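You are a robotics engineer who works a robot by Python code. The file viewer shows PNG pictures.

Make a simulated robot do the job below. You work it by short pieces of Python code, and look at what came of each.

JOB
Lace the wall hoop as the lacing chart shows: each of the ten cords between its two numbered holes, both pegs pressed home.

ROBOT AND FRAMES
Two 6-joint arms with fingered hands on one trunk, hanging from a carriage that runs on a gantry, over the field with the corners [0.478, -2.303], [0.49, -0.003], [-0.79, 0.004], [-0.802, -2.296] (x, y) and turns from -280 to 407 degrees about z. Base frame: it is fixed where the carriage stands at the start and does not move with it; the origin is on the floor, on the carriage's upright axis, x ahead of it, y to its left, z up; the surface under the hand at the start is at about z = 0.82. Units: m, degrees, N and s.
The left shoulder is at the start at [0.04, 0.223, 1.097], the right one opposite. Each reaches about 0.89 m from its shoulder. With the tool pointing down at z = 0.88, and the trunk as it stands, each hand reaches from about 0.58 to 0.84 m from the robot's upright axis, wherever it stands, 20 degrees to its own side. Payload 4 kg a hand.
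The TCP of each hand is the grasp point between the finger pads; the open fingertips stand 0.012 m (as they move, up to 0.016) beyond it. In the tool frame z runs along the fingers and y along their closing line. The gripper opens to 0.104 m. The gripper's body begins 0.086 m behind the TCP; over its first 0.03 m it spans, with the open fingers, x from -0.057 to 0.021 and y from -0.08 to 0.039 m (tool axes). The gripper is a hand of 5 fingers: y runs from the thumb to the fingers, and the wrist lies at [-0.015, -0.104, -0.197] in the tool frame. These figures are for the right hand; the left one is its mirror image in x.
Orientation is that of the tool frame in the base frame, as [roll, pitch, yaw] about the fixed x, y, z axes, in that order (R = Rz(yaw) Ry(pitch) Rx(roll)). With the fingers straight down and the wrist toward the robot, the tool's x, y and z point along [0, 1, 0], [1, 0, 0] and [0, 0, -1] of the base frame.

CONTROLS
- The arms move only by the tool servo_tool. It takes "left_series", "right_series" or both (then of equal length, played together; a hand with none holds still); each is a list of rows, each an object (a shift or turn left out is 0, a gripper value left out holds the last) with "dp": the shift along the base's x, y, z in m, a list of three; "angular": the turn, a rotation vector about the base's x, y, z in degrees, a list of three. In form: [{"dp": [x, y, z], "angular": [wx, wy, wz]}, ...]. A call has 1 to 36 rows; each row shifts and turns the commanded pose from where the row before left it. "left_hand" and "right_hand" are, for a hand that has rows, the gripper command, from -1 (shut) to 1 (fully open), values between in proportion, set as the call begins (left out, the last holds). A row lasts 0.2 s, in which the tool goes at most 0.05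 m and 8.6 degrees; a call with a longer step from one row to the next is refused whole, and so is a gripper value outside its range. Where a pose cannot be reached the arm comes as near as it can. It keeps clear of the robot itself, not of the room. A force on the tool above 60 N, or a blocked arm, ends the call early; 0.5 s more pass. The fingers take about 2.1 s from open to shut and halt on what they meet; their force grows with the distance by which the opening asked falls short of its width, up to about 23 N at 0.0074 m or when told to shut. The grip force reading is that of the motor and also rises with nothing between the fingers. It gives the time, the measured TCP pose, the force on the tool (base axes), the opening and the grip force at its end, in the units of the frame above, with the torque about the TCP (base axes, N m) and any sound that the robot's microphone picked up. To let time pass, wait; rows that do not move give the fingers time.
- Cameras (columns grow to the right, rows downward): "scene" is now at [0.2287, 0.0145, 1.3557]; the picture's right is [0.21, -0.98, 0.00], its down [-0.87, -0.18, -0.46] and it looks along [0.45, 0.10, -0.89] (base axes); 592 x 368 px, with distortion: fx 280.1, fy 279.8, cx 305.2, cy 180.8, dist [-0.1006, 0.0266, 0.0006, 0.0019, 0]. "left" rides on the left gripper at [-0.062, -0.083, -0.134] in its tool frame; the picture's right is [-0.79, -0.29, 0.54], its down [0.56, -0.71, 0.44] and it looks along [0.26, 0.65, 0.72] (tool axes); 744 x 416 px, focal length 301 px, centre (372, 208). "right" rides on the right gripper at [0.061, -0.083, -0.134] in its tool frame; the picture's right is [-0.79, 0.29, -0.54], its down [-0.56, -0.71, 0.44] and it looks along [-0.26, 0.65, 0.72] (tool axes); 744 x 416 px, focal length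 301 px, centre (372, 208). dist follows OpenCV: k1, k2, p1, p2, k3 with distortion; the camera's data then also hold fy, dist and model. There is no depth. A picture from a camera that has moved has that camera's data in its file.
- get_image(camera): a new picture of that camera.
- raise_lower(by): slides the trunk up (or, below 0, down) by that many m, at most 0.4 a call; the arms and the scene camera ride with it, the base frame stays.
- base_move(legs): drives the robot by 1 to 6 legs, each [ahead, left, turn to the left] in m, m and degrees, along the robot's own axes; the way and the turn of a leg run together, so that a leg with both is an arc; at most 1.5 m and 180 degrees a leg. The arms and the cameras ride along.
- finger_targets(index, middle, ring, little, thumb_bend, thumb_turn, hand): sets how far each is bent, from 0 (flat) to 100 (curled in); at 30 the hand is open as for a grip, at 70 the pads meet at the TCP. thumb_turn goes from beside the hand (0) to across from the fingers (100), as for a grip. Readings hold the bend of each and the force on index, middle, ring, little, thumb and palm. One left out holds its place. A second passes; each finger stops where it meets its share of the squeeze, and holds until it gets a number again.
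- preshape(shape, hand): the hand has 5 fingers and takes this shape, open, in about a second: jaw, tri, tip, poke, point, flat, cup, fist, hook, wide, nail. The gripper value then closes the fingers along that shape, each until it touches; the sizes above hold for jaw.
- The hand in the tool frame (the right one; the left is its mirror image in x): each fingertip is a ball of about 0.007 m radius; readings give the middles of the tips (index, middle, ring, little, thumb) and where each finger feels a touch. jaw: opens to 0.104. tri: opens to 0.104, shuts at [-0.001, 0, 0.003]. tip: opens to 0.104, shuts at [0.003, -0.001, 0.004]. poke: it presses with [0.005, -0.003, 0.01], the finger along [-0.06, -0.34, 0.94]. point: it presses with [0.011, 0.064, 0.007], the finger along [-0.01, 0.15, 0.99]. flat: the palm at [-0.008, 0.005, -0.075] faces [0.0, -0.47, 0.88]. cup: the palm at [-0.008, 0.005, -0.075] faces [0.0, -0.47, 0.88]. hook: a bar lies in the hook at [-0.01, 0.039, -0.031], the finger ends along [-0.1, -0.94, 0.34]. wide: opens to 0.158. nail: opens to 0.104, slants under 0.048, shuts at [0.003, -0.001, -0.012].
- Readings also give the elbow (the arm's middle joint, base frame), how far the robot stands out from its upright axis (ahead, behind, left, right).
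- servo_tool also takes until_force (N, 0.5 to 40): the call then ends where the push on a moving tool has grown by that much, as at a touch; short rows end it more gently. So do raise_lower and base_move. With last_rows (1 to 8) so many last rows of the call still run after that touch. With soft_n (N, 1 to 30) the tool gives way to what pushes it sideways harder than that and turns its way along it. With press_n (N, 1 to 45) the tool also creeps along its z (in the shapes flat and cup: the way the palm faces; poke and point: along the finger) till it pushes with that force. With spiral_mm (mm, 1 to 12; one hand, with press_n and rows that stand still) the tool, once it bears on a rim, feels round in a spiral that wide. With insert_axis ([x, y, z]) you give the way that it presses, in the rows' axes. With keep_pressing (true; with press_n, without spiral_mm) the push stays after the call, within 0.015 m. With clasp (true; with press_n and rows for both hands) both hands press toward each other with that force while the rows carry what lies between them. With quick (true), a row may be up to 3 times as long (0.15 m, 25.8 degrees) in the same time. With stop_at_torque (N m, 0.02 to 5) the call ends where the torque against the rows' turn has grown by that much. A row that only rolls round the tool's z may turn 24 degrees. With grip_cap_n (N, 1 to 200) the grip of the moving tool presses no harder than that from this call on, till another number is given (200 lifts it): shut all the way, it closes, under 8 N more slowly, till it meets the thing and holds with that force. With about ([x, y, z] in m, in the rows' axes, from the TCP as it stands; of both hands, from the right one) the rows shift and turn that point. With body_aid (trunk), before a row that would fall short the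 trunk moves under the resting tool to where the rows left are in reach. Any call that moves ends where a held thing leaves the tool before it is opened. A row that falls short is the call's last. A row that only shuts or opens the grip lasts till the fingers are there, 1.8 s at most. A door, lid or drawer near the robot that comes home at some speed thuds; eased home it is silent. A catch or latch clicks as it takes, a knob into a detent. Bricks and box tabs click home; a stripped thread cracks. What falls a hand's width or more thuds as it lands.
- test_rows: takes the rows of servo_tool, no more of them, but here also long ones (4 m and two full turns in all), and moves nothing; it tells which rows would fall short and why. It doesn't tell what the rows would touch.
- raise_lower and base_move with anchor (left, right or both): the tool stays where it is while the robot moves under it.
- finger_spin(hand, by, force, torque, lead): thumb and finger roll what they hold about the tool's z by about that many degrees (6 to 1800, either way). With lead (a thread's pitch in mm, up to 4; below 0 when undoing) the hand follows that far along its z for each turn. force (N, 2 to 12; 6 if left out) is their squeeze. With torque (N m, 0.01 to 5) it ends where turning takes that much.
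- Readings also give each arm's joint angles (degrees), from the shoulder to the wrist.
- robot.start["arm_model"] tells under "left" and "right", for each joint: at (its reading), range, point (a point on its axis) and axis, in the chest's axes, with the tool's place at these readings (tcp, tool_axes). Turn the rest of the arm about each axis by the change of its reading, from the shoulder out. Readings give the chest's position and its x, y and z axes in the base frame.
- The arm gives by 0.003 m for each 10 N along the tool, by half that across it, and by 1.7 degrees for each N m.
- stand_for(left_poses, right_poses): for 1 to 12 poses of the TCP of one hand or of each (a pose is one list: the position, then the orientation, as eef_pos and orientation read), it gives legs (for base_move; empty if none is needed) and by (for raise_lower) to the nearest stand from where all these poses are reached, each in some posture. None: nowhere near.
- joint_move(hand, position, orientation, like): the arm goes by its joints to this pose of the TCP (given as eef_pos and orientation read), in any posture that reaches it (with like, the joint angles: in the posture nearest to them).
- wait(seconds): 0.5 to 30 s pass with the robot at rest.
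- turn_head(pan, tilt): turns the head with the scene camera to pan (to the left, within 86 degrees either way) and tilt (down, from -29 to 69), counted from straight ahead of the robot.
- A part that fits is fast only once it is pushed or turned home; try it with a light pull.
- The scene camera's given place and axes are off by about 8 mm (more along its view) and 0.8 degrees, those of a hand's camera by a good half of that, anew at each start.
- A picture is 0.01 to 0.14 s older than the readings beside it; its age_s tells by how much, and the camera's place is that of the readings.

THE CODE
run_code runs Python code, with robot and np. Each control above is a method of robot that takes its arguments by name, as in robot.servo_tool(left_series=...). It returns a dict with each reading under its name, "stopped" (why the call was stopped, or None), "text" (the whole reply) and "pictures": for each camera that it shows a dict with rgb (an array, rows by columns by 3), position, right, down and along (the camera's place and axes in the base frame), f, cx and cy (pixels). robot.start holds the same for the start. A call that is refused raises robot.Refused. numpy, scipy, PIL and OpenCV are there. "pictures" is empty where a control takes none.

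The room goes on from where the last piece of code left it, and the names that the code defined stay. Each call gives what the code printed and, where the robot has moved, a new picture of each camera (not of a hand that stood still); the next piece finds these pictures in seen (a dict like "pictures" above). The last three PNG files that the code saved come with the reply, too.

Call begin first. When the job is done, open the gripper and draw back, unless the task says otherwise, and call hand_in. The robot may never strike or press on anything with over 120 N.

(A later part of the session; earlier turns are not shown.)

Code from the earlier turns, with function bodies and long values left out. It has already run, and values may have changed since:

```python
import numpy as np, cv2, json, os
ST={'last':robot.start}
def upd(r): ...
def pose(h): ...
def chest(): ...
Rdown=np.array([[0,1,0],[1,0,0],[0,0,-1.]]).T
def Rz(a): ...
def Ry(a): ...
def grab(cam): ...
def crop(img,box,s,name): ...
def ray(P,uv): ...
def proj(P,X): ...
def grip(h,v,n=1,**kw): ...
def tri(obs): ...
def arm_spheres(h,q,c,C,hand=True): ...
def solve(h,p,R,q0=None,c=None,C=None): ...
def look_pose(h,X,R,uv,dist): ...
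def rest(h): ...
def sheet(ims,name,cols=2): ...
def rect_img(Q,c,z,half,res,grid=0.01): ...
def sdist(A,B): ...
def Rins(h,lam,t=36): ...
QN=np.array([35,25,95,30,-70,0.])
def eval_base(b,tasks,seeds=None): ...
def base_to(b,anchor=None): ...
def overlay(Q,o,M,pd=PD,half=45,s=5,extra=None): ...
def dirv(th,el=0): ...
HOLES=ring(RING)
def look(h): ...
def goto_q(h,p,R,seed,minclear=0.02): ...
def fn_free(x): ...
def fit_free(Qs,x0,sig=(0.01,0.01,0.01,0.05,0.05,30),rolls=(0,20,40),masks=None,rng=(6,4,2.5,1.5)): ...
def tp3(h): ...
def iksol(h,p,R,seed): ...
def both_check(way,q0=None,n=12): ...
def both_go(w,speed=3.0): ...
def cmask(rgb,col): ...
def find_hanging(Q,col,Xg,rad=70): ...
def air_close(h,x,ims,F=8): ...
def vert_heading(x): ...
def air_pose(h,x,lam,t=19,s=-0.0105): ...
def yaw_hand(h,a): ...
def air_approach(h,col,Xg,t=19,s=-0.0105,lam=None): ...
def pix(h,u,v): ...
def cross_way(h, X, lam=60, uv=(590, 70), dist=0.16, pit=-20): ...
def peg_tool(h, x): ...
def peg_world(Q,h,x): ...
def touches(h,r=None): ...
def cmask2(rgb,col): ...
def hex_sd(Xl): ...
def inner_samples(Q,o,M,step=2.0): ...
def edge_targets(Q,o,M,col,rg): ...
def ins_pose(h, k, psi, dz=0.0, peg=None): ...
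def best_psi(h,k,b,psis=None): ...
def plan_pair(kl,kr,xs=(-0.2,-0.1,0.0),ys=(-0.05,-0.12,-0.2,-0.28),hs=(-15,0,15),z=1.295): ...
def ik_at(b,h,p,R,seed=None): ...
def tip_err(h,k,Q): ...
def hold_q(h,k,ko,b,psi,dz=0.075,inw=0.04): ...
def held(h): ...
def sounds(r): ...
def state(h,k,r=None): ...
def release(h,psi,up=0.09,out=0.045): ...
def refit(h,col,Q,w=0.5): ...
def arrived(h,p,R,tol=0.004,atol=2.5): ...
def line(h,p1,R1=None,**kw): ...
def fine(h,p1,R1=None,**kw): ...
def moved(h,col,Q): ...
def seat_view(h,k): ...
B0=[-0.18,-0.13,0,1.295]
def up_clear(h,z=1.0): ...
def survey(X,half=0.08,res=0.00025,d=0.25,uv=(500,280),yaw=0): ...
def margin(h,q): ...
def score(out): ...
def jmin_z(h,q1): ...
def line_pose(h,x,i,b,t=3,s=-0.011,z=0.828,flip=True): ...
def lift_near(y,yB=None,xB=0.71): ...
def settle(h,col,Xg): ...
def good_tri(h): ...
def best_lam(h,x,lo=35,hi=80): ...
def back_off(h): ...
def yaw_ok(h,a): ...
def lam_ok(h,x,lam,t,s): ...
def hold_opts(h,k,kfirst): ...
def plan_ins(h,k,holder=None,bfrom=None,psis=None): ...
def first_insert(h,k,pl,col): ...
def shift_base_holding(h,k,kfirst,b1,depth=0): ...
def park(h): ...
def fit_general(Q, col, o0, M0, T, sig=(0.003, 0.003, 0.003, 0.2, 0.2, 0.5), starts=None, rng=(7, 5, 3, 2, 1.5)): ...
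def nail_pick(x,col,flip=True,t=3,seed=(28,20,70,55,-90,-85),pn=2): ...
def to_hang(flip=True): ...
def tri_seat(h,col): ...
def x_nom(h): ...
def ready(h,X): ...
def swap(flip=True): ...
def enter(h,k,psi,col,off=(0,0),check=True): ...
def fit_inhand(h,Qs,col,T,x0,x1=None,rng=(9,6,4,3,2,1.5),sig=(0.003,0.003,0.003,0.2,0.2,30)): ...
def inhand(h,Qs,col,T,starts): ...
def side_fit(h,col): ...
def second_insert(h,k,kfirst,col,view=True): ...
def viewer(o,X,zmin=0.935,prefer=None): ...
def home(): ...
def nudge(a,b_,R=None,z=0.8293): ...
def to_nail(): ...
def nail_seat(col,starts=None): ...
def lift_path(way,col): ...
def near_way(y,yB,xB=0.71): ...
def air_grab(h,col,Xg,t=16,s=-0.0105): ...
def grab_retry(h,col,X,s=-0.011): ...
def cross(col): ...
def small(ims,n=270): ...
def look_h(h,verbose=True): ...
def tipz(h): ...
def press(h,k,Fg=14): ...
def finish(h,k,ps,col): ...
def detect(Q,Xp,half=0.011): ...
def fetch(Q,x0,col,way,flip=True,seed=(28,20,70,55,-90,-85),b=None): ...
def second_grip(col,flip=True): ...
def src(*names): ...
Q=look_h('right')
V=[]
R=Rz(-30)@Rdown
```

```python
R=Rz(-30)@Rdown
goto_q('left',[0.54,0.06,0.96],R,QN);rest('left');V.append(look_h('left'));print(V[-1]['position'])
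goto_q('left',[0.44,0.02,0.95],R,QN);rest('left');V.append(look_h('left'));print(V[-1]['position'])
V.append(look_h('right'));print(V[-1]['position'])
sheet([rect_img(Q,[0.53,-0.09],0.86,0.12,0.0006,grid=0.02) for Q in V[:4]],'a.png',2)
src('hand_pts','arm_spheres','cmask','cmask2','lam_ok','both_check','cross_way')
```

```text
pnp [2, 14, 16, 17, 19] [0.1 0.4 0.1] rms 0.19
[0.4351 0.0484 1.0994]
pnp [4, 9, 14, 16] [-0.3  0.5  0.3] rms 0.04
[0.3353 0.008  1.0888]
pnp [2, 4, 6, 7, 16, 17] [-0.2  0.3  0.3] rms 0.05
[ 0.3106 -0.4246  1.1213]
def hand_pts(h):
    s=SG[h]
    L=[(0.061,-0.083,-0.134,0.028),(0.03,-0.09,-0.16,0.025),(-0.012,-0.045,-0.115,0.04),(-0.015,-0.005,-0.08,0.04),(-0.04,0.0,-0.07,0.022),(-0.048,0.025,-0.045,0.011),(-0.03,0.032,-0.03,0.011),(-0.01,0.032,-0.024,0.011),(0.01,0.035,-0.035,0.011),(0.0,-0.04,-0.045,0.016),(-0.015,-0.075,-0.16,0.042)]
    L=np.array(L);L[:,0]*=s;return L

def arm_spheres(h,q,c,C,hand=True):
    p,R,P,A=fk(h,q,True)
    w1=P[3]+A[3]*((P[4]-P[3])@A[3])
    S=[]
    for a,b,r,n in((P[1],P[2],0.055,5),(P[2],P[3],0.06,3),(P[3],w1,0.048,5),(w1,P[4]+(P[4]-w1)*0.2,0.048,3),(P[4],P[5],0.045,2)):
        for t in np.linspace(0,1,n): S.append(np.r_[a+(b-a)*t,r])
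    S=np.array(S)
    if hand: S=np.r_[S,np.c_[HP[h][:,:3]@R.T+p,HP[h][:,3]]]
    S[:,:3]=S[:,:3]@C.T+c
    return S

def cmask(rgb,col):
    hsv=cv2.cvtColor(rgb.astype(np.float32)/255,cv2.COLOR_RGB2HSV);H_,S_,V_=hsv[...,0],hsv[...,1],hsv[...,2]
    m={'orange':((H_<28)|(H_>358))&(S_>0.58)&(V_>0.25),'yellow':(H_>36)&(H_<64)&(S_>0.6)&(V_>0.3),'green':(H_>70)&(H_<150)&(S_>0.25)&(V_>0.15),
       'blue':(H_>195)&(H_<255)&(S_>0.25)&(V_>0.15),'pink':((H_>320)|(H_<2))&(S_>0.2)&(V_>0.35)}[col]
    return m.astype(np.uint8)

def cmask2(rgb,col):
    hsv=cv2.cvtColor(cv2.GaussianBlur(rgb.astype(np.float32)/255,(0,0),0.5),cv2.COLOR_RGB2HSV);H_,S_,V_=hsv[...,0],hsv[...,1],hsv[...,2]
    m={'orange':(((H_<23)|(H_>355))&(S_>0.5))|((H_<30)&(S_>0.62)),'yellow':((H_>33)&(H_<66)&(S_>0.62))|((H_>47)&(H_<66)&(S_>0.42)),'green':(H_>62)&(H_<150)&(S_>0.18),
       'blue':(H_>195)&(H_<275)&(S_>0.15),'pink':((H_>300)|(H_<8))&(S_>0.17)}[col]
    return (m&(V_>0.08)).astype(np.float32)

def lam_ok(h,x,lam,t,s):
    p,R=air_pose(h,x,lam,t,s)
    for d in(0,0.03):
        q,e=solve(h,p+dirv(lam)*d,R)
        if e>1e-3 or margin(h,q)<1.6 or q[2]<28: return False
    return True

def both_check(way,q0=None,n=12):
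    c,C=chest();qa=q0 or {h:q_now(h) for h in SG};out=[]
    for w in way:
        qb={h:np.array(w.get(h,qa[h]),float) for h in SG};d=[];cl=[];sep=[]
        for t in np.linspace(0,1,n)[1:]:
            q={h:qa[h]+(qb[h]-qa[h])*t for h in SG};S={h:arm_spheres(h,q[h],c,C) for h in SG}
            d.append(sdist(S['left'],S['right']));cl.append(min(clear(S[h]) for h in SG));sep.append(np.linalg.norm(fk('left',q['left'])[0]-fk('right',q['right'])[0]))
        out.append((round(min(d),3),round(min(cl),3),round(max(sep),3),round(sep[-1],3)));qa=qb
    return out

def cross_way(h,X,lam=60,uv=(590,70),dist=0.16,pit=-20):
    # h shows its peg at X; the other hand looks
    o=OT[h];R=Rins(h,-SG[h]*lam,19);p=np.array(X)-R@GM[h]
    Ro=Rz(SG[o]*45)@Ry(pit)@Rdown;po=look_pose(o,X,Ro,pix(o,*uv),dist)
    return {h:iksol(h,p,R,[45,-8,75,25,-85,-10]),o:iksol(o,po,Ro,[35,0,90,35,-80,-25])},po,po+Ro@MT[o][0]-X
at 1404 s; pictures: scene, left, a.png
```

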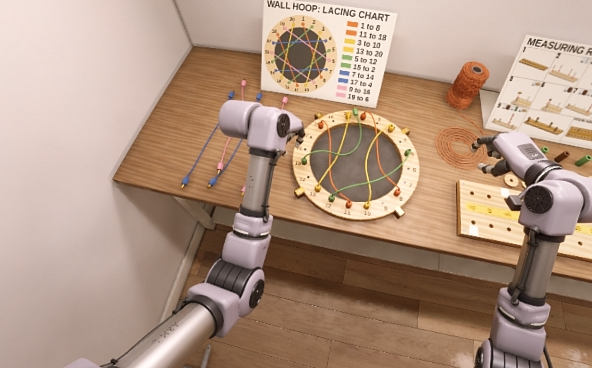

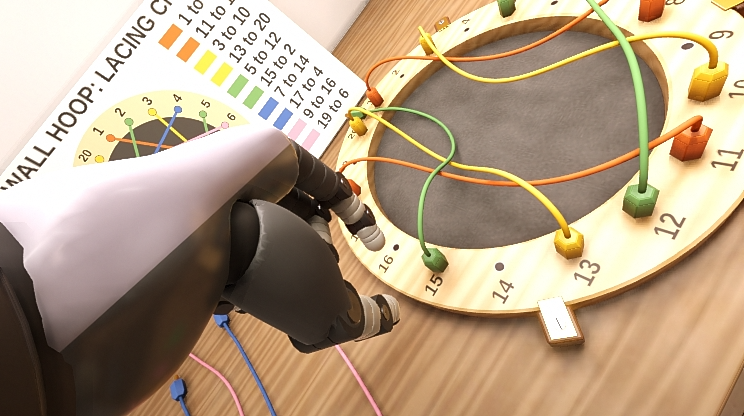

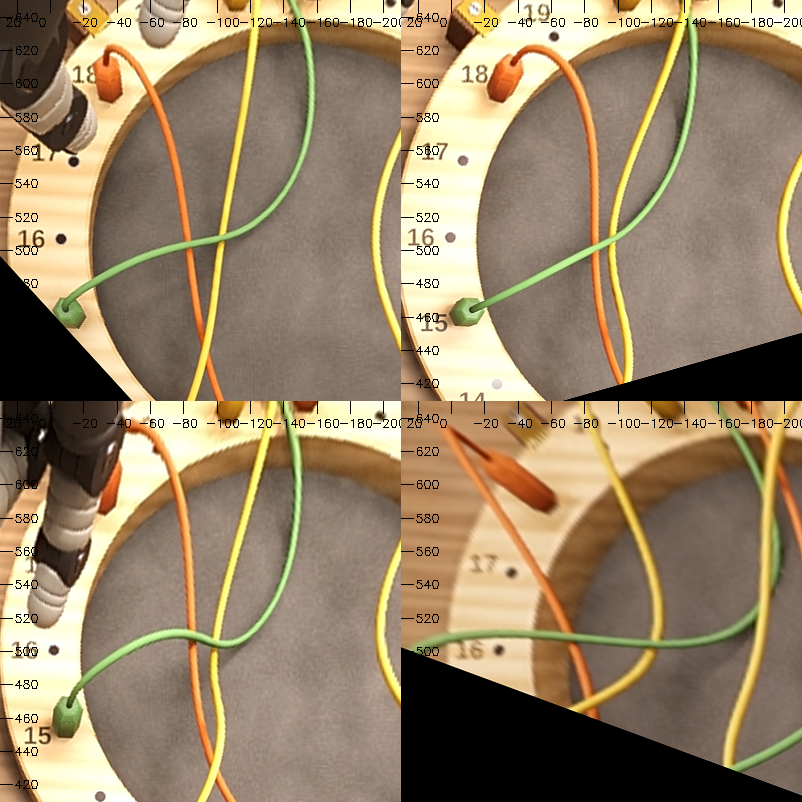

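```python
def carve(V,col,lo,hi,step=0.0015,need_n=3,tol=1.0):
    g=np.stack(np.meshgrid(*[np.arange(a,b,step) for a,b in zip(lo,hi)],indexing='ij'),-1).reshape(-1,3)
    ok=np.zeros(len(g));bad=np.zeros(len(g))
    for Q in V:
        D=cv2.distanceTransform(1-cmask(Q['rgb'],col),cv2.DIST_L2,5);u=proj(Q,g);ins=(u[:,0]>0)&(u[:,0]<743)&(u[:,1]>0)&(u[:,1]<415)
        d=np.full(len(g),np.nan);d[ins]=D[u[ins,1].astype(int),u[ins,0].astype(int)]
        ok+=d<=tol;bad+=d>tol+3
    return g[(ok>=need_n)&(bad<=0)]
G=carve(V,'green',(0.45,-0.18,0.82),(0.66,0.0,0.93))
for y in np.arange(-0.01,-0.13,-0.01):
    k=np.abs(G[:,1]-y)<0.002
    k&=G[:,0]<0.56
    if k.any(): print(round(y,3),G[k].mean(0).round(4),G[k].std(0).round(4),k.sum())
for x in np.arange(0.52,0.66,0.02):
    k=np.abs(G[:,0]-x)<0.002
    if k.any(): print(round(x,3),G[k].mean(0).round(4),G[k].std(0).round(4),k.sum())
for col in('orange','yellow'):
    O=carve(V,col,(0.44,-0.13,0.82),(0.58,-0.05,0.92),need_n=4)
    for x in np.arange(0.45,0.57,0.02):
        k=np.abs(O[:,0]-x)<0.002
        if k.any(): print(col,round(x,3),O[k].mean(0).round(4),O[k].std(0).round(4),k.sum())
```

```text
-0.01 [ 0.4642 -0.0106  0.8594] [0.0047 0.0012 0.013 ] 747
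-0.02 [ 0.4679 -0.0202  0.8866] [0.0019 0.0007 0.0062] 77
-0.03 [ 0.4728 -0.03    0.8918] [0.0019 0.0012 0.0051] 113
-0.04 [ 0.4783 -0.0405  0.8934] [0.0021 0.0012 0.0033] 95
-0.05 [ 0.4837 -0.0503  0.8917] [0.0022 0.0007 0.0037] 67
-0.06 [ 0.4885 -0.06    0.8884] [0.0025 0.0012 0.0043] 107
-0.07 [ 0.4946 -0.0705  0.8806] [0.0024 0.0012 0.0042] 92
-0.08 [ 0.4985 -0.0802  0.8743] [0.0025 0.0007 0.0045] 53
-0.09 [ 0.5036 -0.09    0.8649] [0.0026 0.0012 0.0043] 109
-0.1 [ 0.5086 -0.1004  0.8558] [0.0026 0.0012 0.0049] 109
-0.11 [ 0.5143 -0.1103  0.8469] [0.0027 0.0007 0.0045] 76
-0.12 [ 0.5207 -0.12    0.8389] [0.0028 0.0012 0.0046] 143
0.52 [ 0.5197 -0.1185  0.8399] [0.0007 0.0039 0.0033] 131
0.54 [ 0.54   -0.1419  0.8274] [0.0012 0.0028 0.0041] 166
0.58 [ 0.5797 -0.164   0.8255] [0.0007 0.0022 0.0035] 77
0.6 [ 0.5999 -0.1672  0.8275] [0.0012 0.0022 0.0037] 123
0.62 [ 0.6205 -0.1644  0.8383] [0.0007 0.0018 0.0021] 29
0.64 [ 0.6397 -0.1607  0.841 ] [0.0007 0.0031 0.0044] 95
orange 0.47 [ 0.4715 -0.0846  0.8639] [0.     0.0006 0.0012] 4
orange 0.49 [ 0.4902 -0.0823  0.8651] [0.0008 0.0012 0.0025] 22
orange 0.51 [ 0.5098 -0.0797  0.8688] [0.0007 0.0013 0.0023] 22
orange 0.53 [ 0.5297 -0.0772  0.8723] [0.0012 0.0021 0.0041] 39
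orange 0.55 [ 0.5503 -0.07    0.8836] [0.0007 0.0011 0.0016] 16
yellow 0.47 [ 0.4697 -0.0961  0.865 ] [0.0011 0.001  0.0018] 19
yellow 0.49 [ 0.4904 -0.1009  0.8519] [0.0007 0.0012 0.0013] 14
yellow 0.53 [ 0.53   -0.1069  0.8427] [0.0012 0.0007 0.0012] 12
yellow 0.55 [ 0.5503 -0.1099  0.8474] [0.0008 0.0007 0.0015] 8
at 1404 s; pictures: none, as the robot has not moved
```

```python
Rc=Rz(-22)@Rdown;pc=np.array([0.479,-0.042,0.877])
WP=[([0.505,-0.09,0.91],-28,-3),([0.545,-0.125,0.95],-38,-12),([0.535,-0.12,1.0],-40,-25),([0.495,-0.12,1.028],-42,-32)]
q,e=solve('left',pc,Rc);print(q,e,margin('left',q))
for p,yw,pt in WP:
    q,e=solve('left',p,Rz(yw)@Ry(pt)@Rdown,q);print(q.round(0),round(e,4),margin('left',q))
c,C=chest();SL=arm_spheres('left',q,c,C)
for lam in(-35,-45,-55,-65,-75):
    qr,e=solve('right',[0.5,-0.15,0.897],Rins('right',lam,15),np.array([52,-5,60,28,-78,-15.]));print(lam,qr.round(0),round(e,4),margin('right',qr),sdist(SL,arm_spheres('right',qr,c,C)))
grip('left',-0.35,2,grip_cap_n=200);tp3('left')
line('left',pc+[0,0,0.06],Rc,step=0.015,astep=4)
line('left',pc,Rc,step=0.008,until_force=2);tp3('left')
Q=look('left');sheet([crop(Q['rgb'],(300,170,520,380),3)] if False else [cv2.resize(Q['rgb'][170:380,280:520],None,fx=3,fy=3,interpolation=cv2.INTER_CUBIC)],'a.png',1)
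```

```text
[ 35.0947 -17.0346  67.4579  -4.3102 -67.6658 -16.2317] 2.5367827469057924e-06 -1.0685190500320365
[ 41. -20.  61.  -2. -66. -20.] 0.0 -2.8316716211042996
[ 49. -18.  54.  11. -60. -31.] 0.0 -0.21534279448828642
[ 41. -17.  73.  20. -62. -36.] 0.0 -0.3795719000086253
[ 33. -18.  89.  24. -67. -38.] 0.0 -2.841637854775569
-35 [ 65. -11.  19.  32. -69. -47.] 0.023 9.906134436075375 0.04700770805938506
-45 [ 57. -13.  35.  26. -70. -35.] 0.0 7.090834968608764 0.042052083375679825
-55 [ 50. -14.  47.  19. -70. -23.] 0.0 4.14957926156419 0.04369142200210348
-65 [ 45. -16.  54.  11. -68. -13.] 0.0 1.300758249107881 0.046413114040756584
-75 [ 42. -19.  58.   2. -65.  -2.] 0.0 -1.5808829426311561 0.0417042870231749
left w 0.0301 ff [0.0, 0.0, 0.1] gf 0.1 tips [[-7.1, 23.4, 4.6], [10.4, -4.1, -47.2], [0.5, -24.8, 3.3]] []
Traceback (most recent call last):
  File "code130", line 10, in <module>
    line('left',pc+[0,0,0.06],Rc,step=0.015,astep=4)
    ~~~~^^^^^^^^^^^^^^^^^^^^^^^^^^^^^^^^^^^^^^^^^^^^
  File "code71", line 7, in line
    R1=pose(h)[1] if R1 is None else R1;r=_line(h,p1,R1,**kw)
                                          ~~~~~^^^^^^^^^^^^^^
  File "code16", line 56, in line
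    if ck['err']>1e-3 or ck['margin']<minmargin or ck['clear']<minclear or ck['jump']>30: raise Exception('bad path %s'%ck)
                                                                                          ^^^^^^^^^^^^^^^^^^^^^^^^^^^^^^^^^
Exception: bad path {'q': array([ 37.6231, -18.3019,  74.1626,  -5.3768, -76.8431, -15.8438]), 'margin': np.float64(-1.9), 'clear': np.float64(0.14), 'jump': np.float64(2.9), 'err': np.float64(0.0)}
at 1405 s; pictures: scene, left
```

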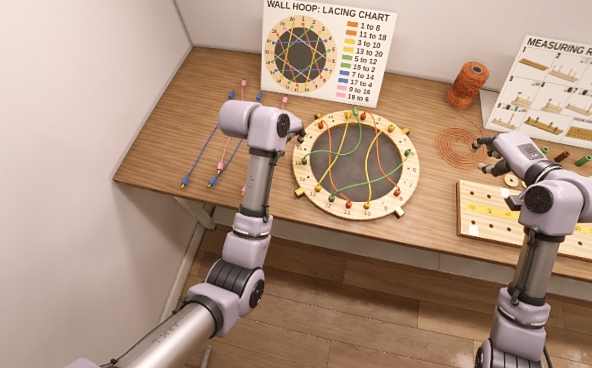

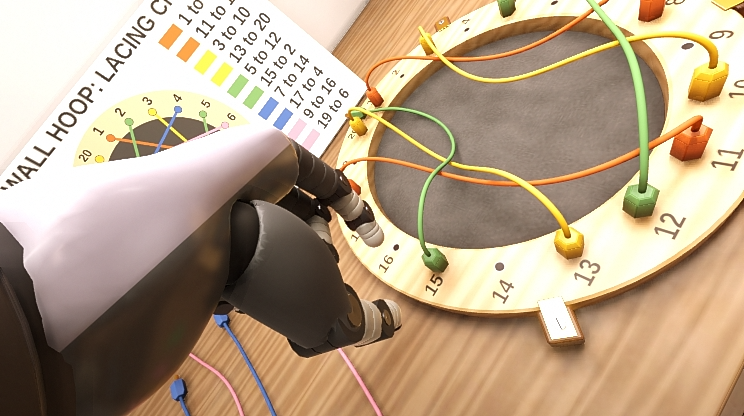

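```python
for bx in(-0.18,-0.15):
  for by in(-0.13,-0.16,-0.19,-0.22):
    b=(bx,by,0,1.295)
    L=[round(score(eval_base(b,[('left',pc+[0,0,dz],Rz(yw)@Rdown) for dz in(0,0.05)]))) for yw in(-10,-20,-30)]
    L2=[round(score(eval_base(b,[('left',np.array(p),Rz(yw)@Ry(pt)@Rdown)]))) for p,yw,pt in(([0.505,-0.09,0.91],-38,-3),([0.545,-0.125,0.95],-48,-12),([0.535,-0.12,1.0],-52,-25),([0.485,-0.11,1.028],-55,-32))]
    Rr=[round(score(eval_base(b,[('right',np.array([0.49,-0.14,0.897]),Rins('right',lam,15))]))) for lam in(-25,-35,-45,-55,-65,-75)]
    print(b,L,L2,Rr)
```

```text
(-0.18, -0.13, 0, 1.295) [-5, -2, 0] [0, 3, 5, 5] [-100, -100, 5, 2, -1, -4]
(-0.18, -0.16, 0, 1.295) [-1, 1, 4] [3, 6, 9, 9] [-100, -100, 3, 0, -3, -6]
(-0.18, -0.19, 0, 1.295) [2, 5, 8] [6, 9, 12, 14] [-100, -100, 1, -2, -6, -8]
(-0.18, -0.22, 0, 1.295) [6, 9, 11] [9, 12, 16, 18] [-100, -100, -100, -4, -7, -10]
(-0.15, -0.13, 0, 1.295) [-8, -5, -2] [-3, 0, 3, 3] [7, 4, 2, -1, -4, -7]
(-0.15, -0.16, 0, 1.295) [-4, -1, 2] [0, 3, 6, 8] [-1, 2, -1, -3, -6, -10]
(-0.15, -0.19, 0, 1.295) [0, 3, 6] [4, 7, 10, 13] [-100, 0, -3, -6, -9, -12]
(-0.15, -0.22, 0, 1.295) [4, 7, 10] [7, 10, 14, 18] [-100, -2, -5, -8, -11, -14]
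at 1405 s; pictures: none, as the robot has not moved
```

```python
for by in(-0.13,-0.15):
  b=(-0.18,by,0,1.295)
  print(by,[round(score(eval_base(b,[('left',np.array([0.475,-0.13,1.03]),Rz(yw)@Ry(-32)@Rdown)]))) for yw in(-50,-60,-70)],[round(score(eval_base(b,[('right',np.array([0.48,-0.165,0.9]),Rins('right',lam,15))]))) for lam in(-25,-35,-45,-55,-65,-75)])
base_to([-0.18,-0.21,0,1.295])
Rc=Rz(-16)@Rdown
line('left',pc+[0,0,0.06],Rc,step=0.015,astep=4);Q=look_h('left')
fine('left',pc,Rc,step=0.008,until_force=2);tp3('left')
Q=look('left');sheet([cv2.resize(Q['rgb'][170:380,280:520],None,fx=3,fy=3,interpolation=cv2.INTER_CUBIC)],'a.png',1)
```

```text
-0.13 [-1, 4, 9] [-100, 9, 6, 4, 1, -2]
-0.15 [2, 7, 11] [-100, 7, 4, 2, -1, -4]
base [-0.1804 -0.2069  0.0286  1.2935]
pnp [2, 4, 6, 7, 14, 17, 19] [-0.2 -0.1  0.2] rms 0.05
left w 0.0302 ff [0.1, 0.1, 0.0] gf 0.1 tips [[-7.1, 23.4, 4.6], [10.4, -4.1, -47.2], [0.5, -24.8, 3.3]] []
at 1410 s; pictures: scene, right, left, a.png
```

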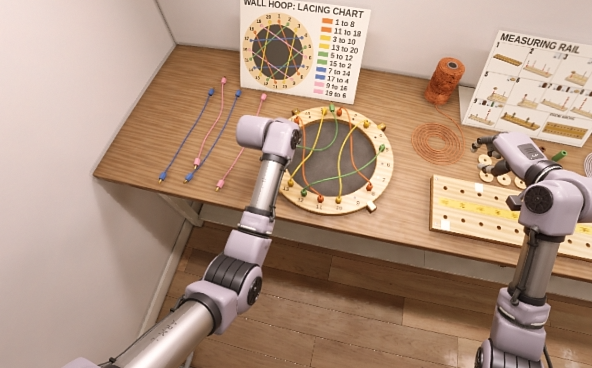

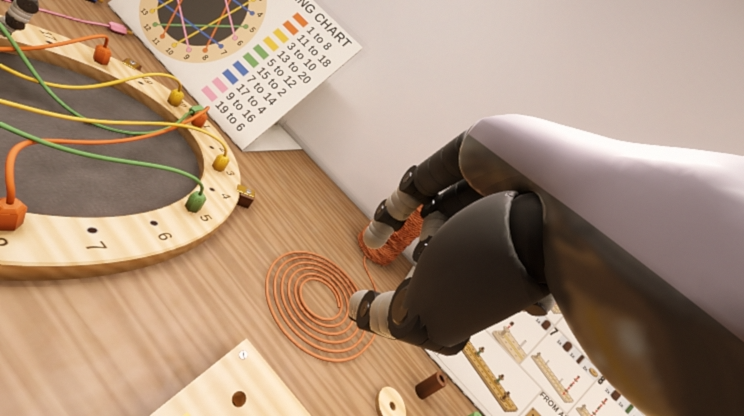

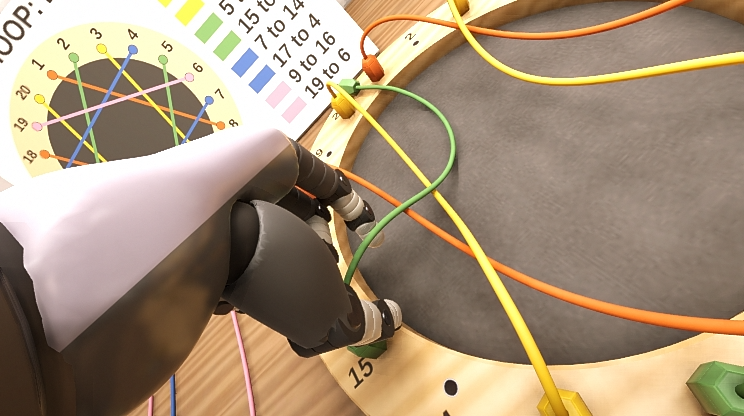

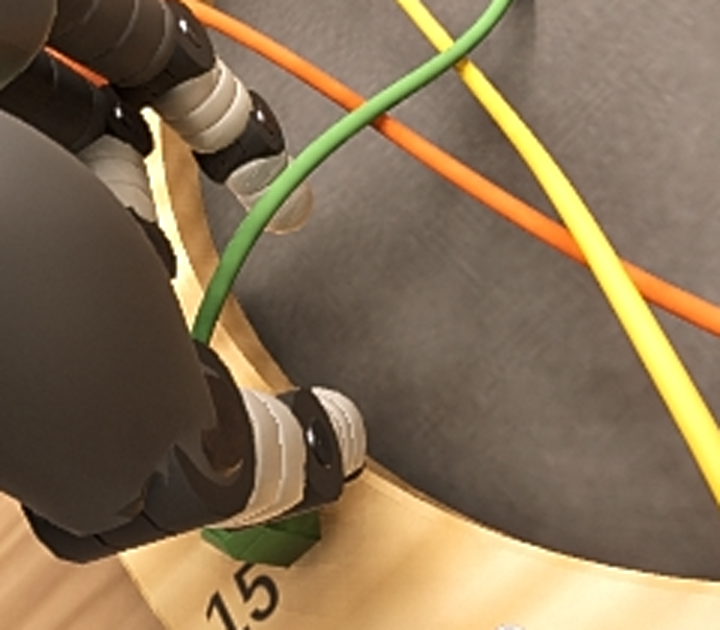

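```python
grip('left',-1,8,grip_cap_n=4);tp3('left');ims=[]
def zoom(h='left',box=(280,120,520,380),s=2):
    Q=look(h);return cv2.resize(Q['rgb'][box[1]:box[3],box[0]:box[2]],None,fx=s,fy=s,interpolation=cv2.INTER_CUBIC)
ims.append(zoom())
r=line('left',[0.492,-0.065,0.90],Rz(-22)@Rdown,step=0.006,astep=3,until_force=3);print(r['stopped'],r['left_contact_force']);ims.append(zoom())
if not r['stopped']:
    r=line('left',[0.515,-0.105,0.92],Rz(-36)@Ry(-6)@Rdown,step=0.006,astep=3,until_force=3);print(r['stopped'],r['left_contact_force']);ims.append(zoom())
tp3('left');sheet(ims,'a.png',3)
```

```text
left w 0.0 ff [0.0, 0.0, 0.0] gf 4.5 tips [[-5.7, 2.9, 4.4], [10.1, -3.6, -55.0], [1.4, -5.0, 4.1]] []
None [-0.1, 0.9, -0.7]
None [-0.3, -0.2, -0.6]
left w 0.0 ff [0.1, 0.0, 0.0] gf 3.8 tips [[-5.6, 2.4, 3.8], [10.1, -3.6, -55.0], [1.8, -5.8, 3.9]] []
at 1417 s; pictures: scene, left, a.png
```

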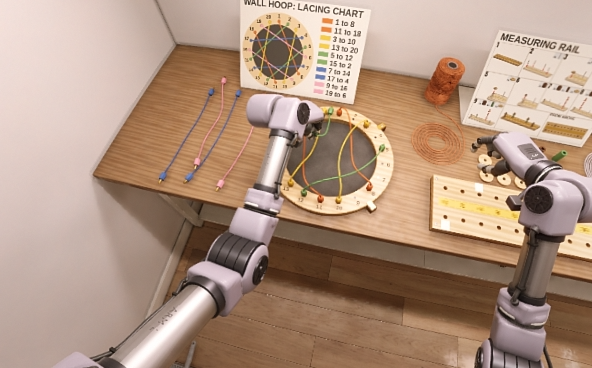

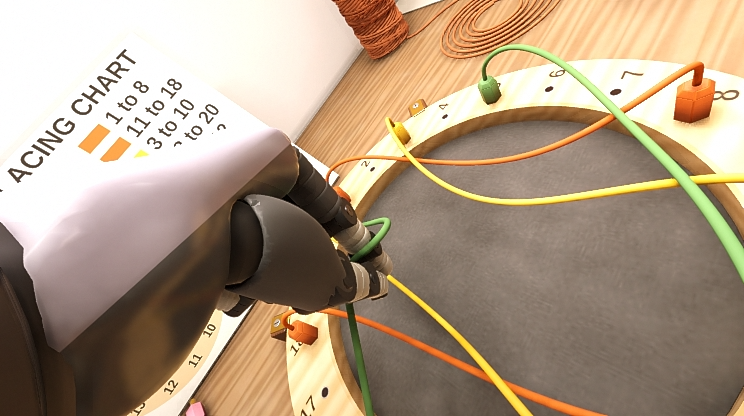

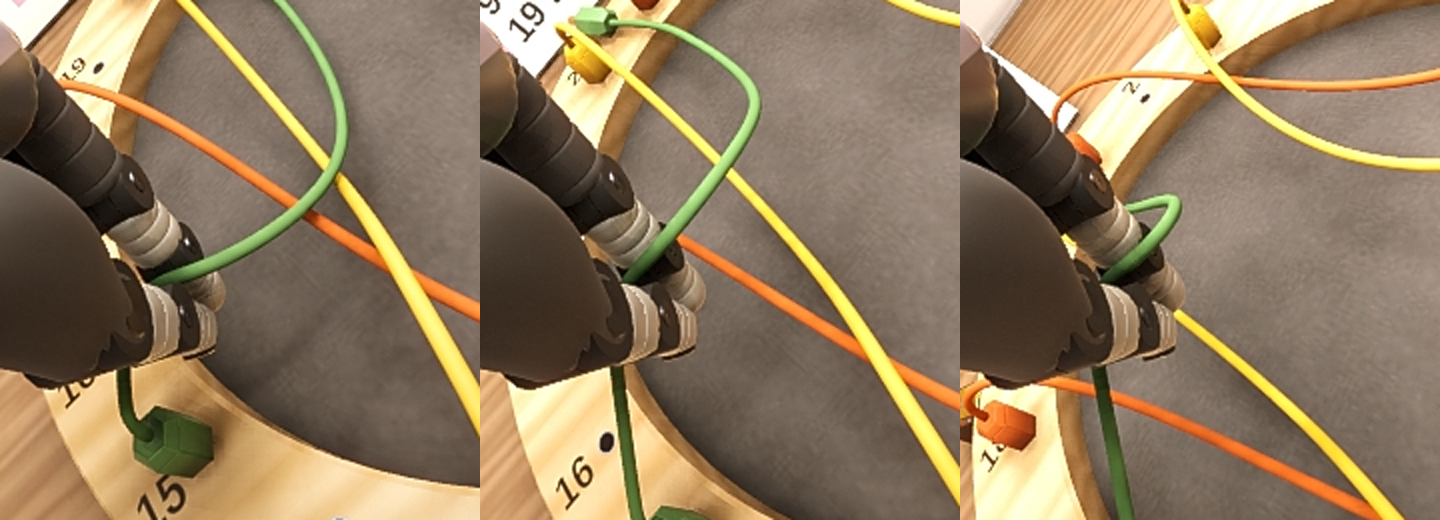

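```python
ims=[]
for p,yw,pt in(([0.55,-0.125,0.945],-46,-12),([0.56,-0.115,0.985],-52,-22)):
    r=line('left',p,Rz(yw)@Ry(pt)@Rdown,step=0.006,astep=3,until_force=3);print(r['stopped'],r['left_contact_force'],sounds(r))
    ims.append(cv2.resize(look('right')['rgb'][0:260,0:330],None,fx=2,fy=2,interpolation=cv2.INTER_CUBIC))
    if r['stopped']: break
sheet(ims,'a.png',2)
```

```text
None [-1.8, 2.9, -1.6] []
STOPPED stopped in row 8 (left hand): the force on the tool changed by as much as was asked; the commanded pose now lies on the row's line, as far along as the tool got
stopped in row 8 (left hand): the force on the tool changed by as much as was asked; the commanded pose now lies on the row's line, as far along as the tool got [-2.2, 1.9, -2.7] []
at 1422 s; pictures: scene, left, a.png
```

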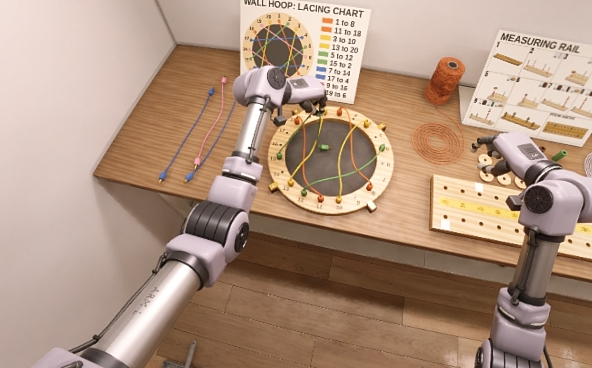

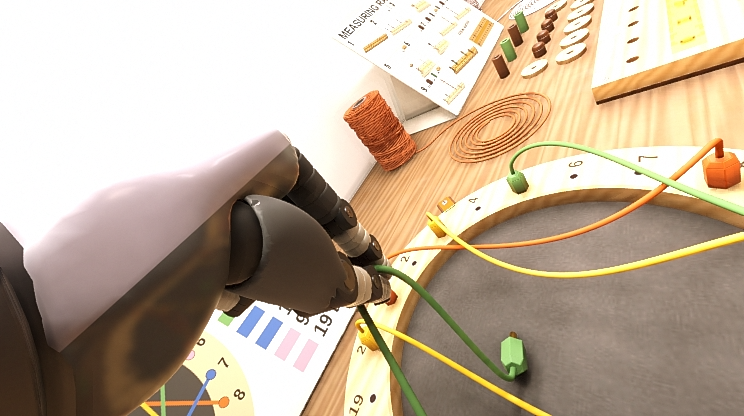

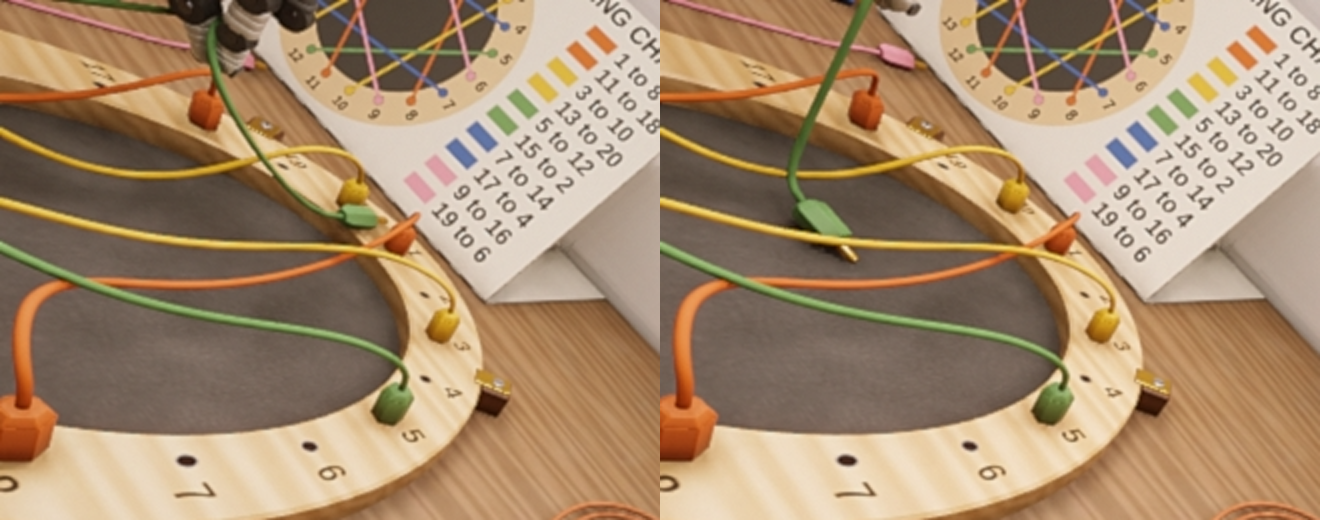

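```python
ims=[];print(pose('left')[0])
for p,yw,pt in(([0.53,-0.11,1.0],-58,-34),([0.49,-0.105,1.022],-62,-46)):
    r=line('left',p,Rz(yw)@Ry(pt)@Rdown,step=0.006,astep=3,until_force=3);print(r['stopped'],r['left_contact_force'],sounds(r))
    ims.append(cv2.resize(look('right')['rgb'][0:260,0:330],None,fx=2,fy=2,interpolation=cv2.INTER_CUBIC))
    if r['stopped']: break
sheet(ims,'a.png',2);tp3('left')
```

```text
[ 0.5578 -0.1163  0.9756]
None [-2.9, 2.2, -4.1] []
None [-1.2, 3.2, -6.9] []
left w 0.0 ff [0.0, 0.1, 0.1] gf 4.0 tips [[-4.9, -0.6, 2.3], [10.1, -3.6, -55.0], [2.2, -8.4, 5.5]] []
at 1429 s; pictures: scene, left, a.png
```

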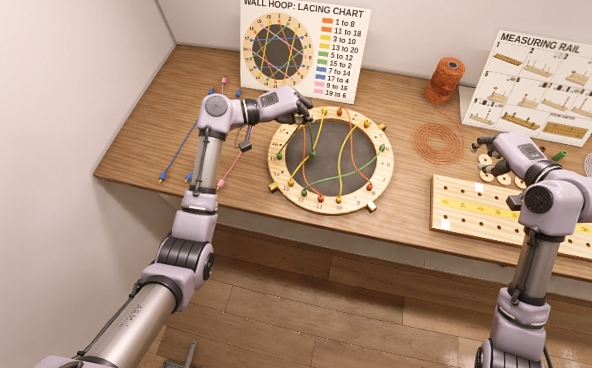

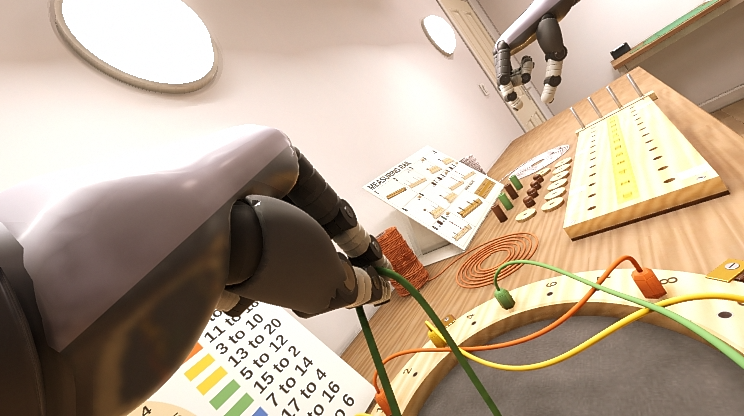

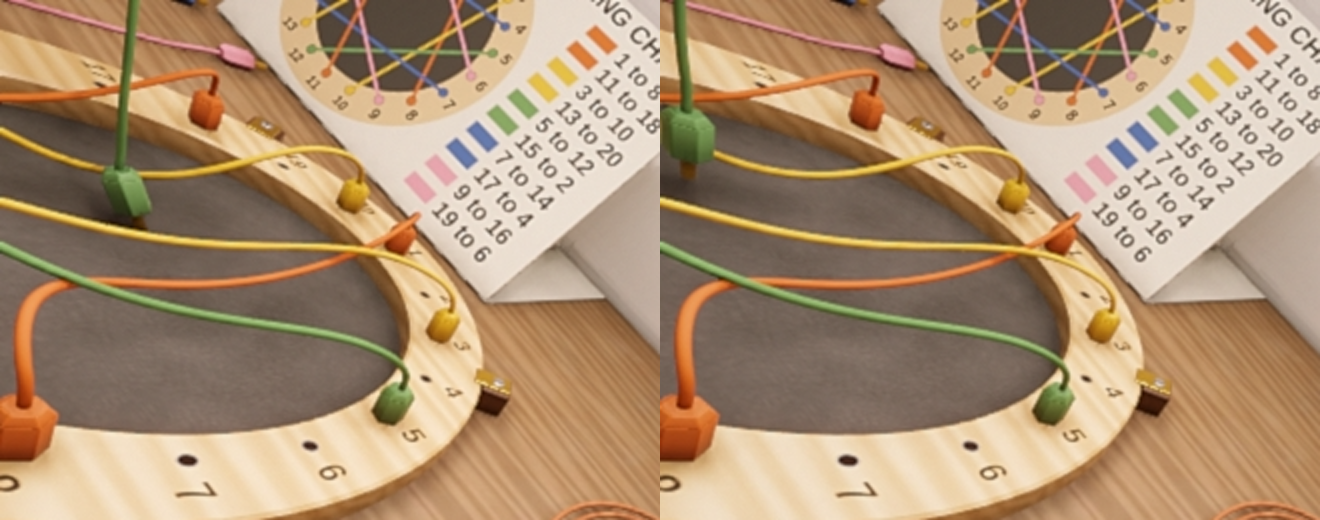

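```python
p,R=pose('left');r=line('left',p+[-0.003,0.009,-0.003],step=0.004,pad=3);print(r['left_contact_force'],r.get('left_mean force'))
r=upd(robot.wait(seconds=1));print(r.get('left_mean force'),pose('left')[0])
Qr=look_h('right');Qs=grab('scene')
x,info=find_hanging(Qr,'green',np.array([0.48,-0.115,0.87]),rad=50);print(x,info)
sheet([overlay(Qr,*fn_free(x),half=60,s=4)],'a.png',1)
```

```text
[0.0, 0.2, -1.2] None
[-0.19, 0.58, -1.64] [ 0.4882 -0.0966  1.0196]
pnp [2, 4, 6, 7, 19] [0.5 0.3 0.4] rms 0.03
code52:10: RuntimeWarning: Mean of empty slice.
  D=D*(np.hypot(xx-u[0],yy-u[1])<rad);k=D>0.85*D.max();c=np.array([xx[k].mean()+0.5,yy[k].mean()+0.5])
numpy/_core/_methods.py:144: RuntimeWarning: invalid value encountered in scalar divide
  ret = ret.dtype.type(ret / rcount)
code52:11: RuntimeWarning: divide by zero encountered in scalar divide
  v=ray(Q,c)[0];dist=0.0085*Q['f']/D.max()/(v@Q['along'])
Traceback (most recent call last):
  File "code52", line 15, in find_hanging
    x,info=fit_free([Q],list(Q['position']+v*dd+[0,0,-0.0115])+[0,0,0]);sc=info['inl']-info['med']
           ~~~~~~~~^^^^^^^^^^^^^^^^^^^^^^^^^^^^^^^^^^^^^^^^^^^^^^^^^^^^
  File "code46", line 7, in fit_free
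    x,info=fit_peg(Qs,fn_free,list(x0[:5])+[x0[5]+rl],sig,masks=masks,rng=rng)
           ~~~~~~~^^^^^^^^^^^^^^^^^^^^^^^^^^^^^^^^^^^^^^^^^^^^^^^^^^^^^^^^^^^^
  File "code27", line 50, in fit_peg
    S=contour_samples(Q,*fn(x),mask=None if masks is None else masks[k])
  File "code27", line 33, in contour_samples
    m=max(1,int(l/step))
            ~~~^^^^^^^^
ValueError: cannot convert float NaN to integer
at 1434 s; pictures: scene, left
```

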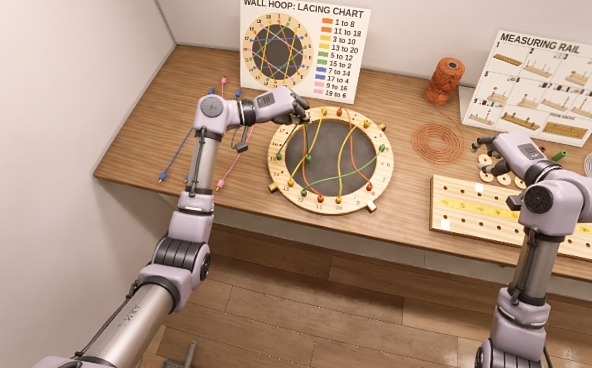

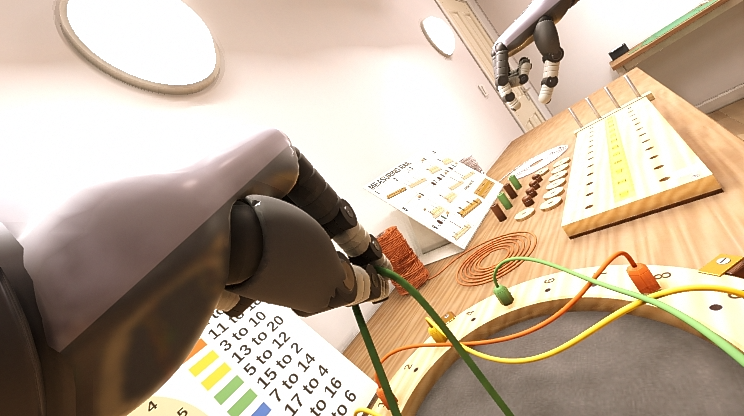

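```python
p,R=pose('left');r=line('left',p+[-0.002,0.005,-0.001],step=0.004,pad=2);print(r['left_contact_force'])
p,R=pose('left')
for by in(-0.11,-0.09,-0.07):
    b=(-0.18,by,0,1.295);print(by,round(score(eval_base(b,[('left',p,R)]))),[round(score(eval_base(b,[('right',np.array([0.475,-0.11,0.865]),Rins('right',lam,15))]))) for lam in(-25,-35,-45,-55,-65,-75)])
base_to([-0.18,-0.09,0],anchor='left');print(ST['last']['left_contact_force'],pose('left')[0])
grip('right',-0.25,2,grip_cap_n=200)
q=iksol('right',np.array([0.475,-0.11,0.93])+dirv(-50)*0.08,Rins('right',-50,19),[52,-5,60,28,-78,-15]);ck=both_check([{'right':q}]);print(q,ck,jmin_z('right',q))
```

```text
[0.8, 1.2, -0.4]
-0.11 12 [-100, -9, 3, 1, -2, -5]
-0.09 9 [-100, 1, 5, 2, 0, -3]
-0.07 7 [-100, 5, 7, 4, 1, -1]
base [-0.1796 -0.0908  0.0286  1.2944]
[-0.2, 0.9, -1.3] [ 0.4864 -0.0923  1.0183]
[ 65.8734  -5.8875  23.4717  34.0565 -69.2076 -35.253 ] [(np.float64(0.099), np.float64(0.126), np.float64(0.301), np.float64(0.125))] 0.9300007109118476
at 1438 s; pictures: scene, right, left
```

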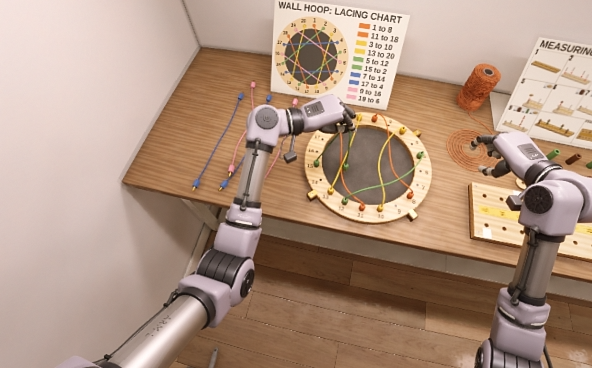

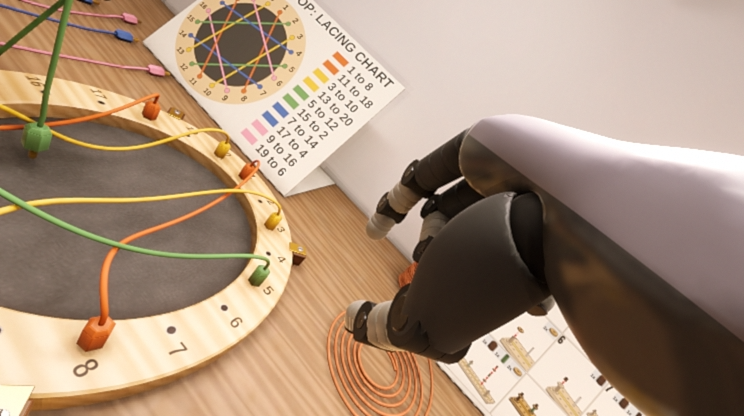

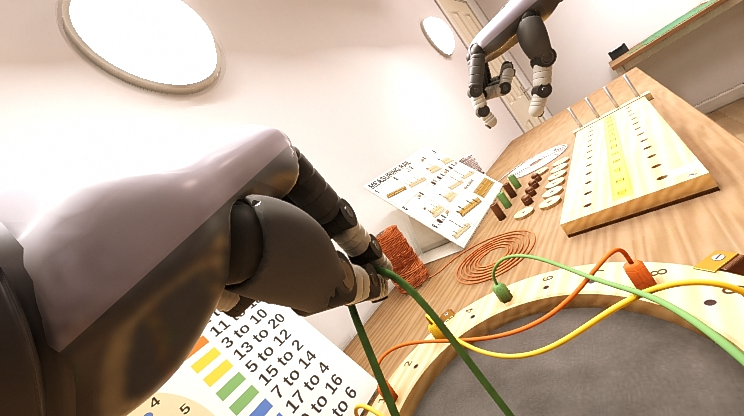

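```python
Qa=look_h('right')
base_to([-0.175,-0.06,0],anchor='left');print(ST['last']['left_contact_force'],pose('left')[0])
q=iksol('right',np.array([0.465,-0.11,0.93])+dirv(-52)*0.08,Rins('right',-52,19),[52,-5,60,28,-78,-15]);ck=both_check([{'right':q}]);print(q,ck,jmin_z('right',q))
both_go({'right':q});upd(robot.wait(seconds=1));Qb=look_h('right')
X0=tri([Qa],[(37,137)]) if False else None
v=ray(Qa,np.array([37.,137.]))[0];X0=Qa['position']+v*(-0.112-Qa['position'][1])/v[1];print(X0)
x,info=find_hanging(Qb,'green',X0,rad=50);print(x,info)
sheet([overlay(Qb,*fn_free(x),half=70,s=4),overlay(Qa,*fn_free(x),half=70,s=4)],'a.png',2)
```

```text
pnp [2, 4, 6, 7, 17] [0.4 0.6 0.2] rms 0.03
base [-0.1758 -0.0602  0.0286  1.2945]
[0.0, 0.5, -0.4] [ 0.486 -0.092  1.018]
[ 54.851   -3.4164  45.4298  32.933  -78.5946 -29.4767] [(np.float64(0.098), np.float64(0.126), np.float64(0.268), np.float64(0.123))] 0.93000050516029
pnp [4, 14, 16, 17, 19] [0.6 0.3 0.7] rms 0.05
[ 0.4571 -0.112   0.8755]
[ 0.4649 -0.0984  0.8539 -0.0015  0.0083 10.4427] {'n': 50, 'med': 0.02, 'inl': 1.0, 'sd': array([0.0006, 0.0015, 0.0032, 0.0257, 0.0459, 2.8058])}
at 1445 s; pictures: scene, right, a.png
```

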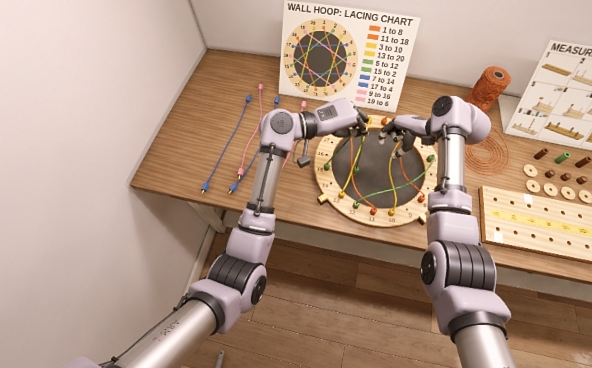

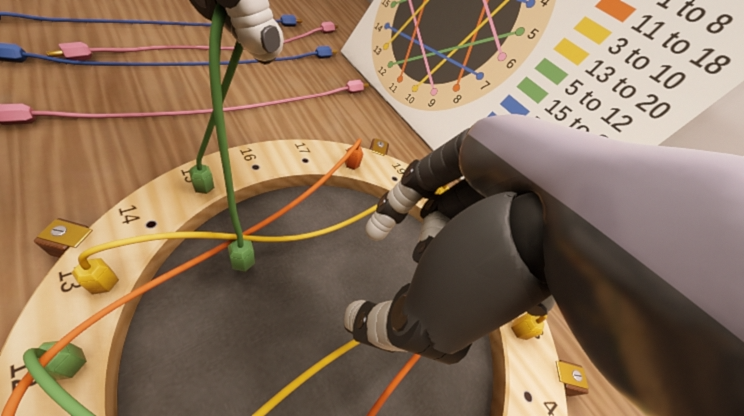

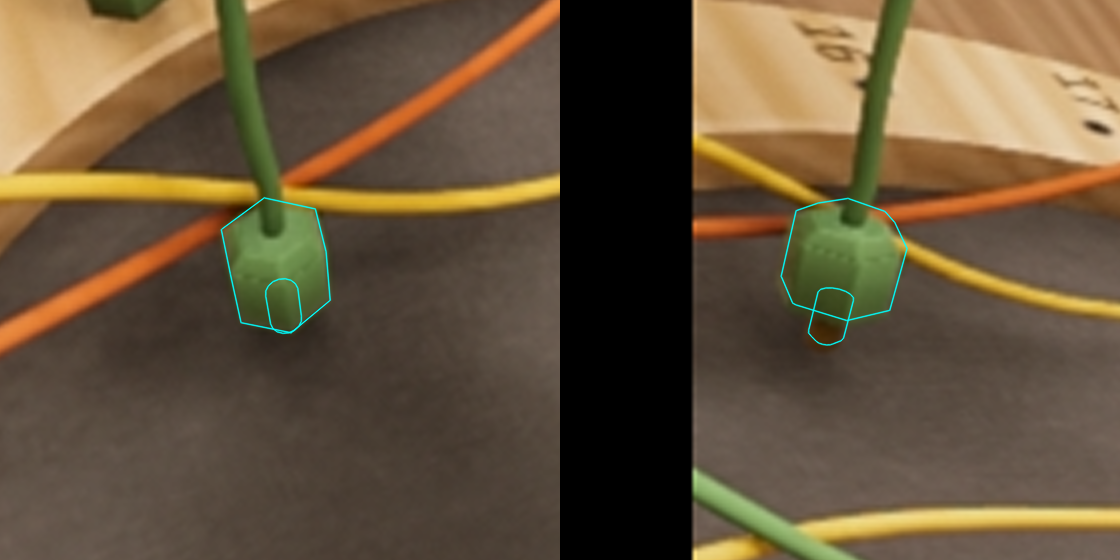

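```python
p,R=pose('left');print(ST['last']['left_finger bends'] if 'left_finger bends' in ST['last'] else [k for k in ST['last'] if k.startswith('left')])
for yw,pt in((-62,-66),(-55,-66),(-70,-66)):
    q,e=solve('left',p+[0,-0.012,-0.012],Rz(yw)@Ry(pt)@Rdown);print(q.round(0),e,margin('left',q))
r=line('left',p+[0,-0.010,-0.012],Rz(-62)@Ry(-66)@Rdown,step=0.005,astep=3,until_force=2.5);print(r['stopped'],r['left_contact_force'])
tp3('left');sheet([zoom('left',(280,170,520,416),3)],'a.png',1)
```

```text
['left_eef_pos', 'left_orientation', 'left_contact_force', 'left_moment', 'left_grip_width', 'left_gripper_force', 'left_shape', 'left_bend', 'left_finger forces', 'left_fingertips', 'left_joint angles', 'left_elbow', 'left_mean force', "left joints allow a turn about the tool's z of", 'left_touch', 'left hand out of reach, approached as far as the arm can']
[ 33.  -6.  68.  93. -58. -85.] 7.008380514067098e-08 9.469651778401396
[ 28.  -9.  76.  88. -51. -83.] 2.8291992539519042e-08 6.072233735872857
[ 40.  -4.  55.  99. -67. -89.] 2.0518020883864735e-06 12.802028905614034
None [0.1, 0.1, -0.6]
left w 0.0 ff [0.0, 0.0, 0.0] gf 4.2 tips [[-5.4, -0.2, 3.3], [10.1, -3.6, -55.0], [1.8, -6.0, 4.1]] []
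at 1447 s; pictures: scene, left, a.png
```

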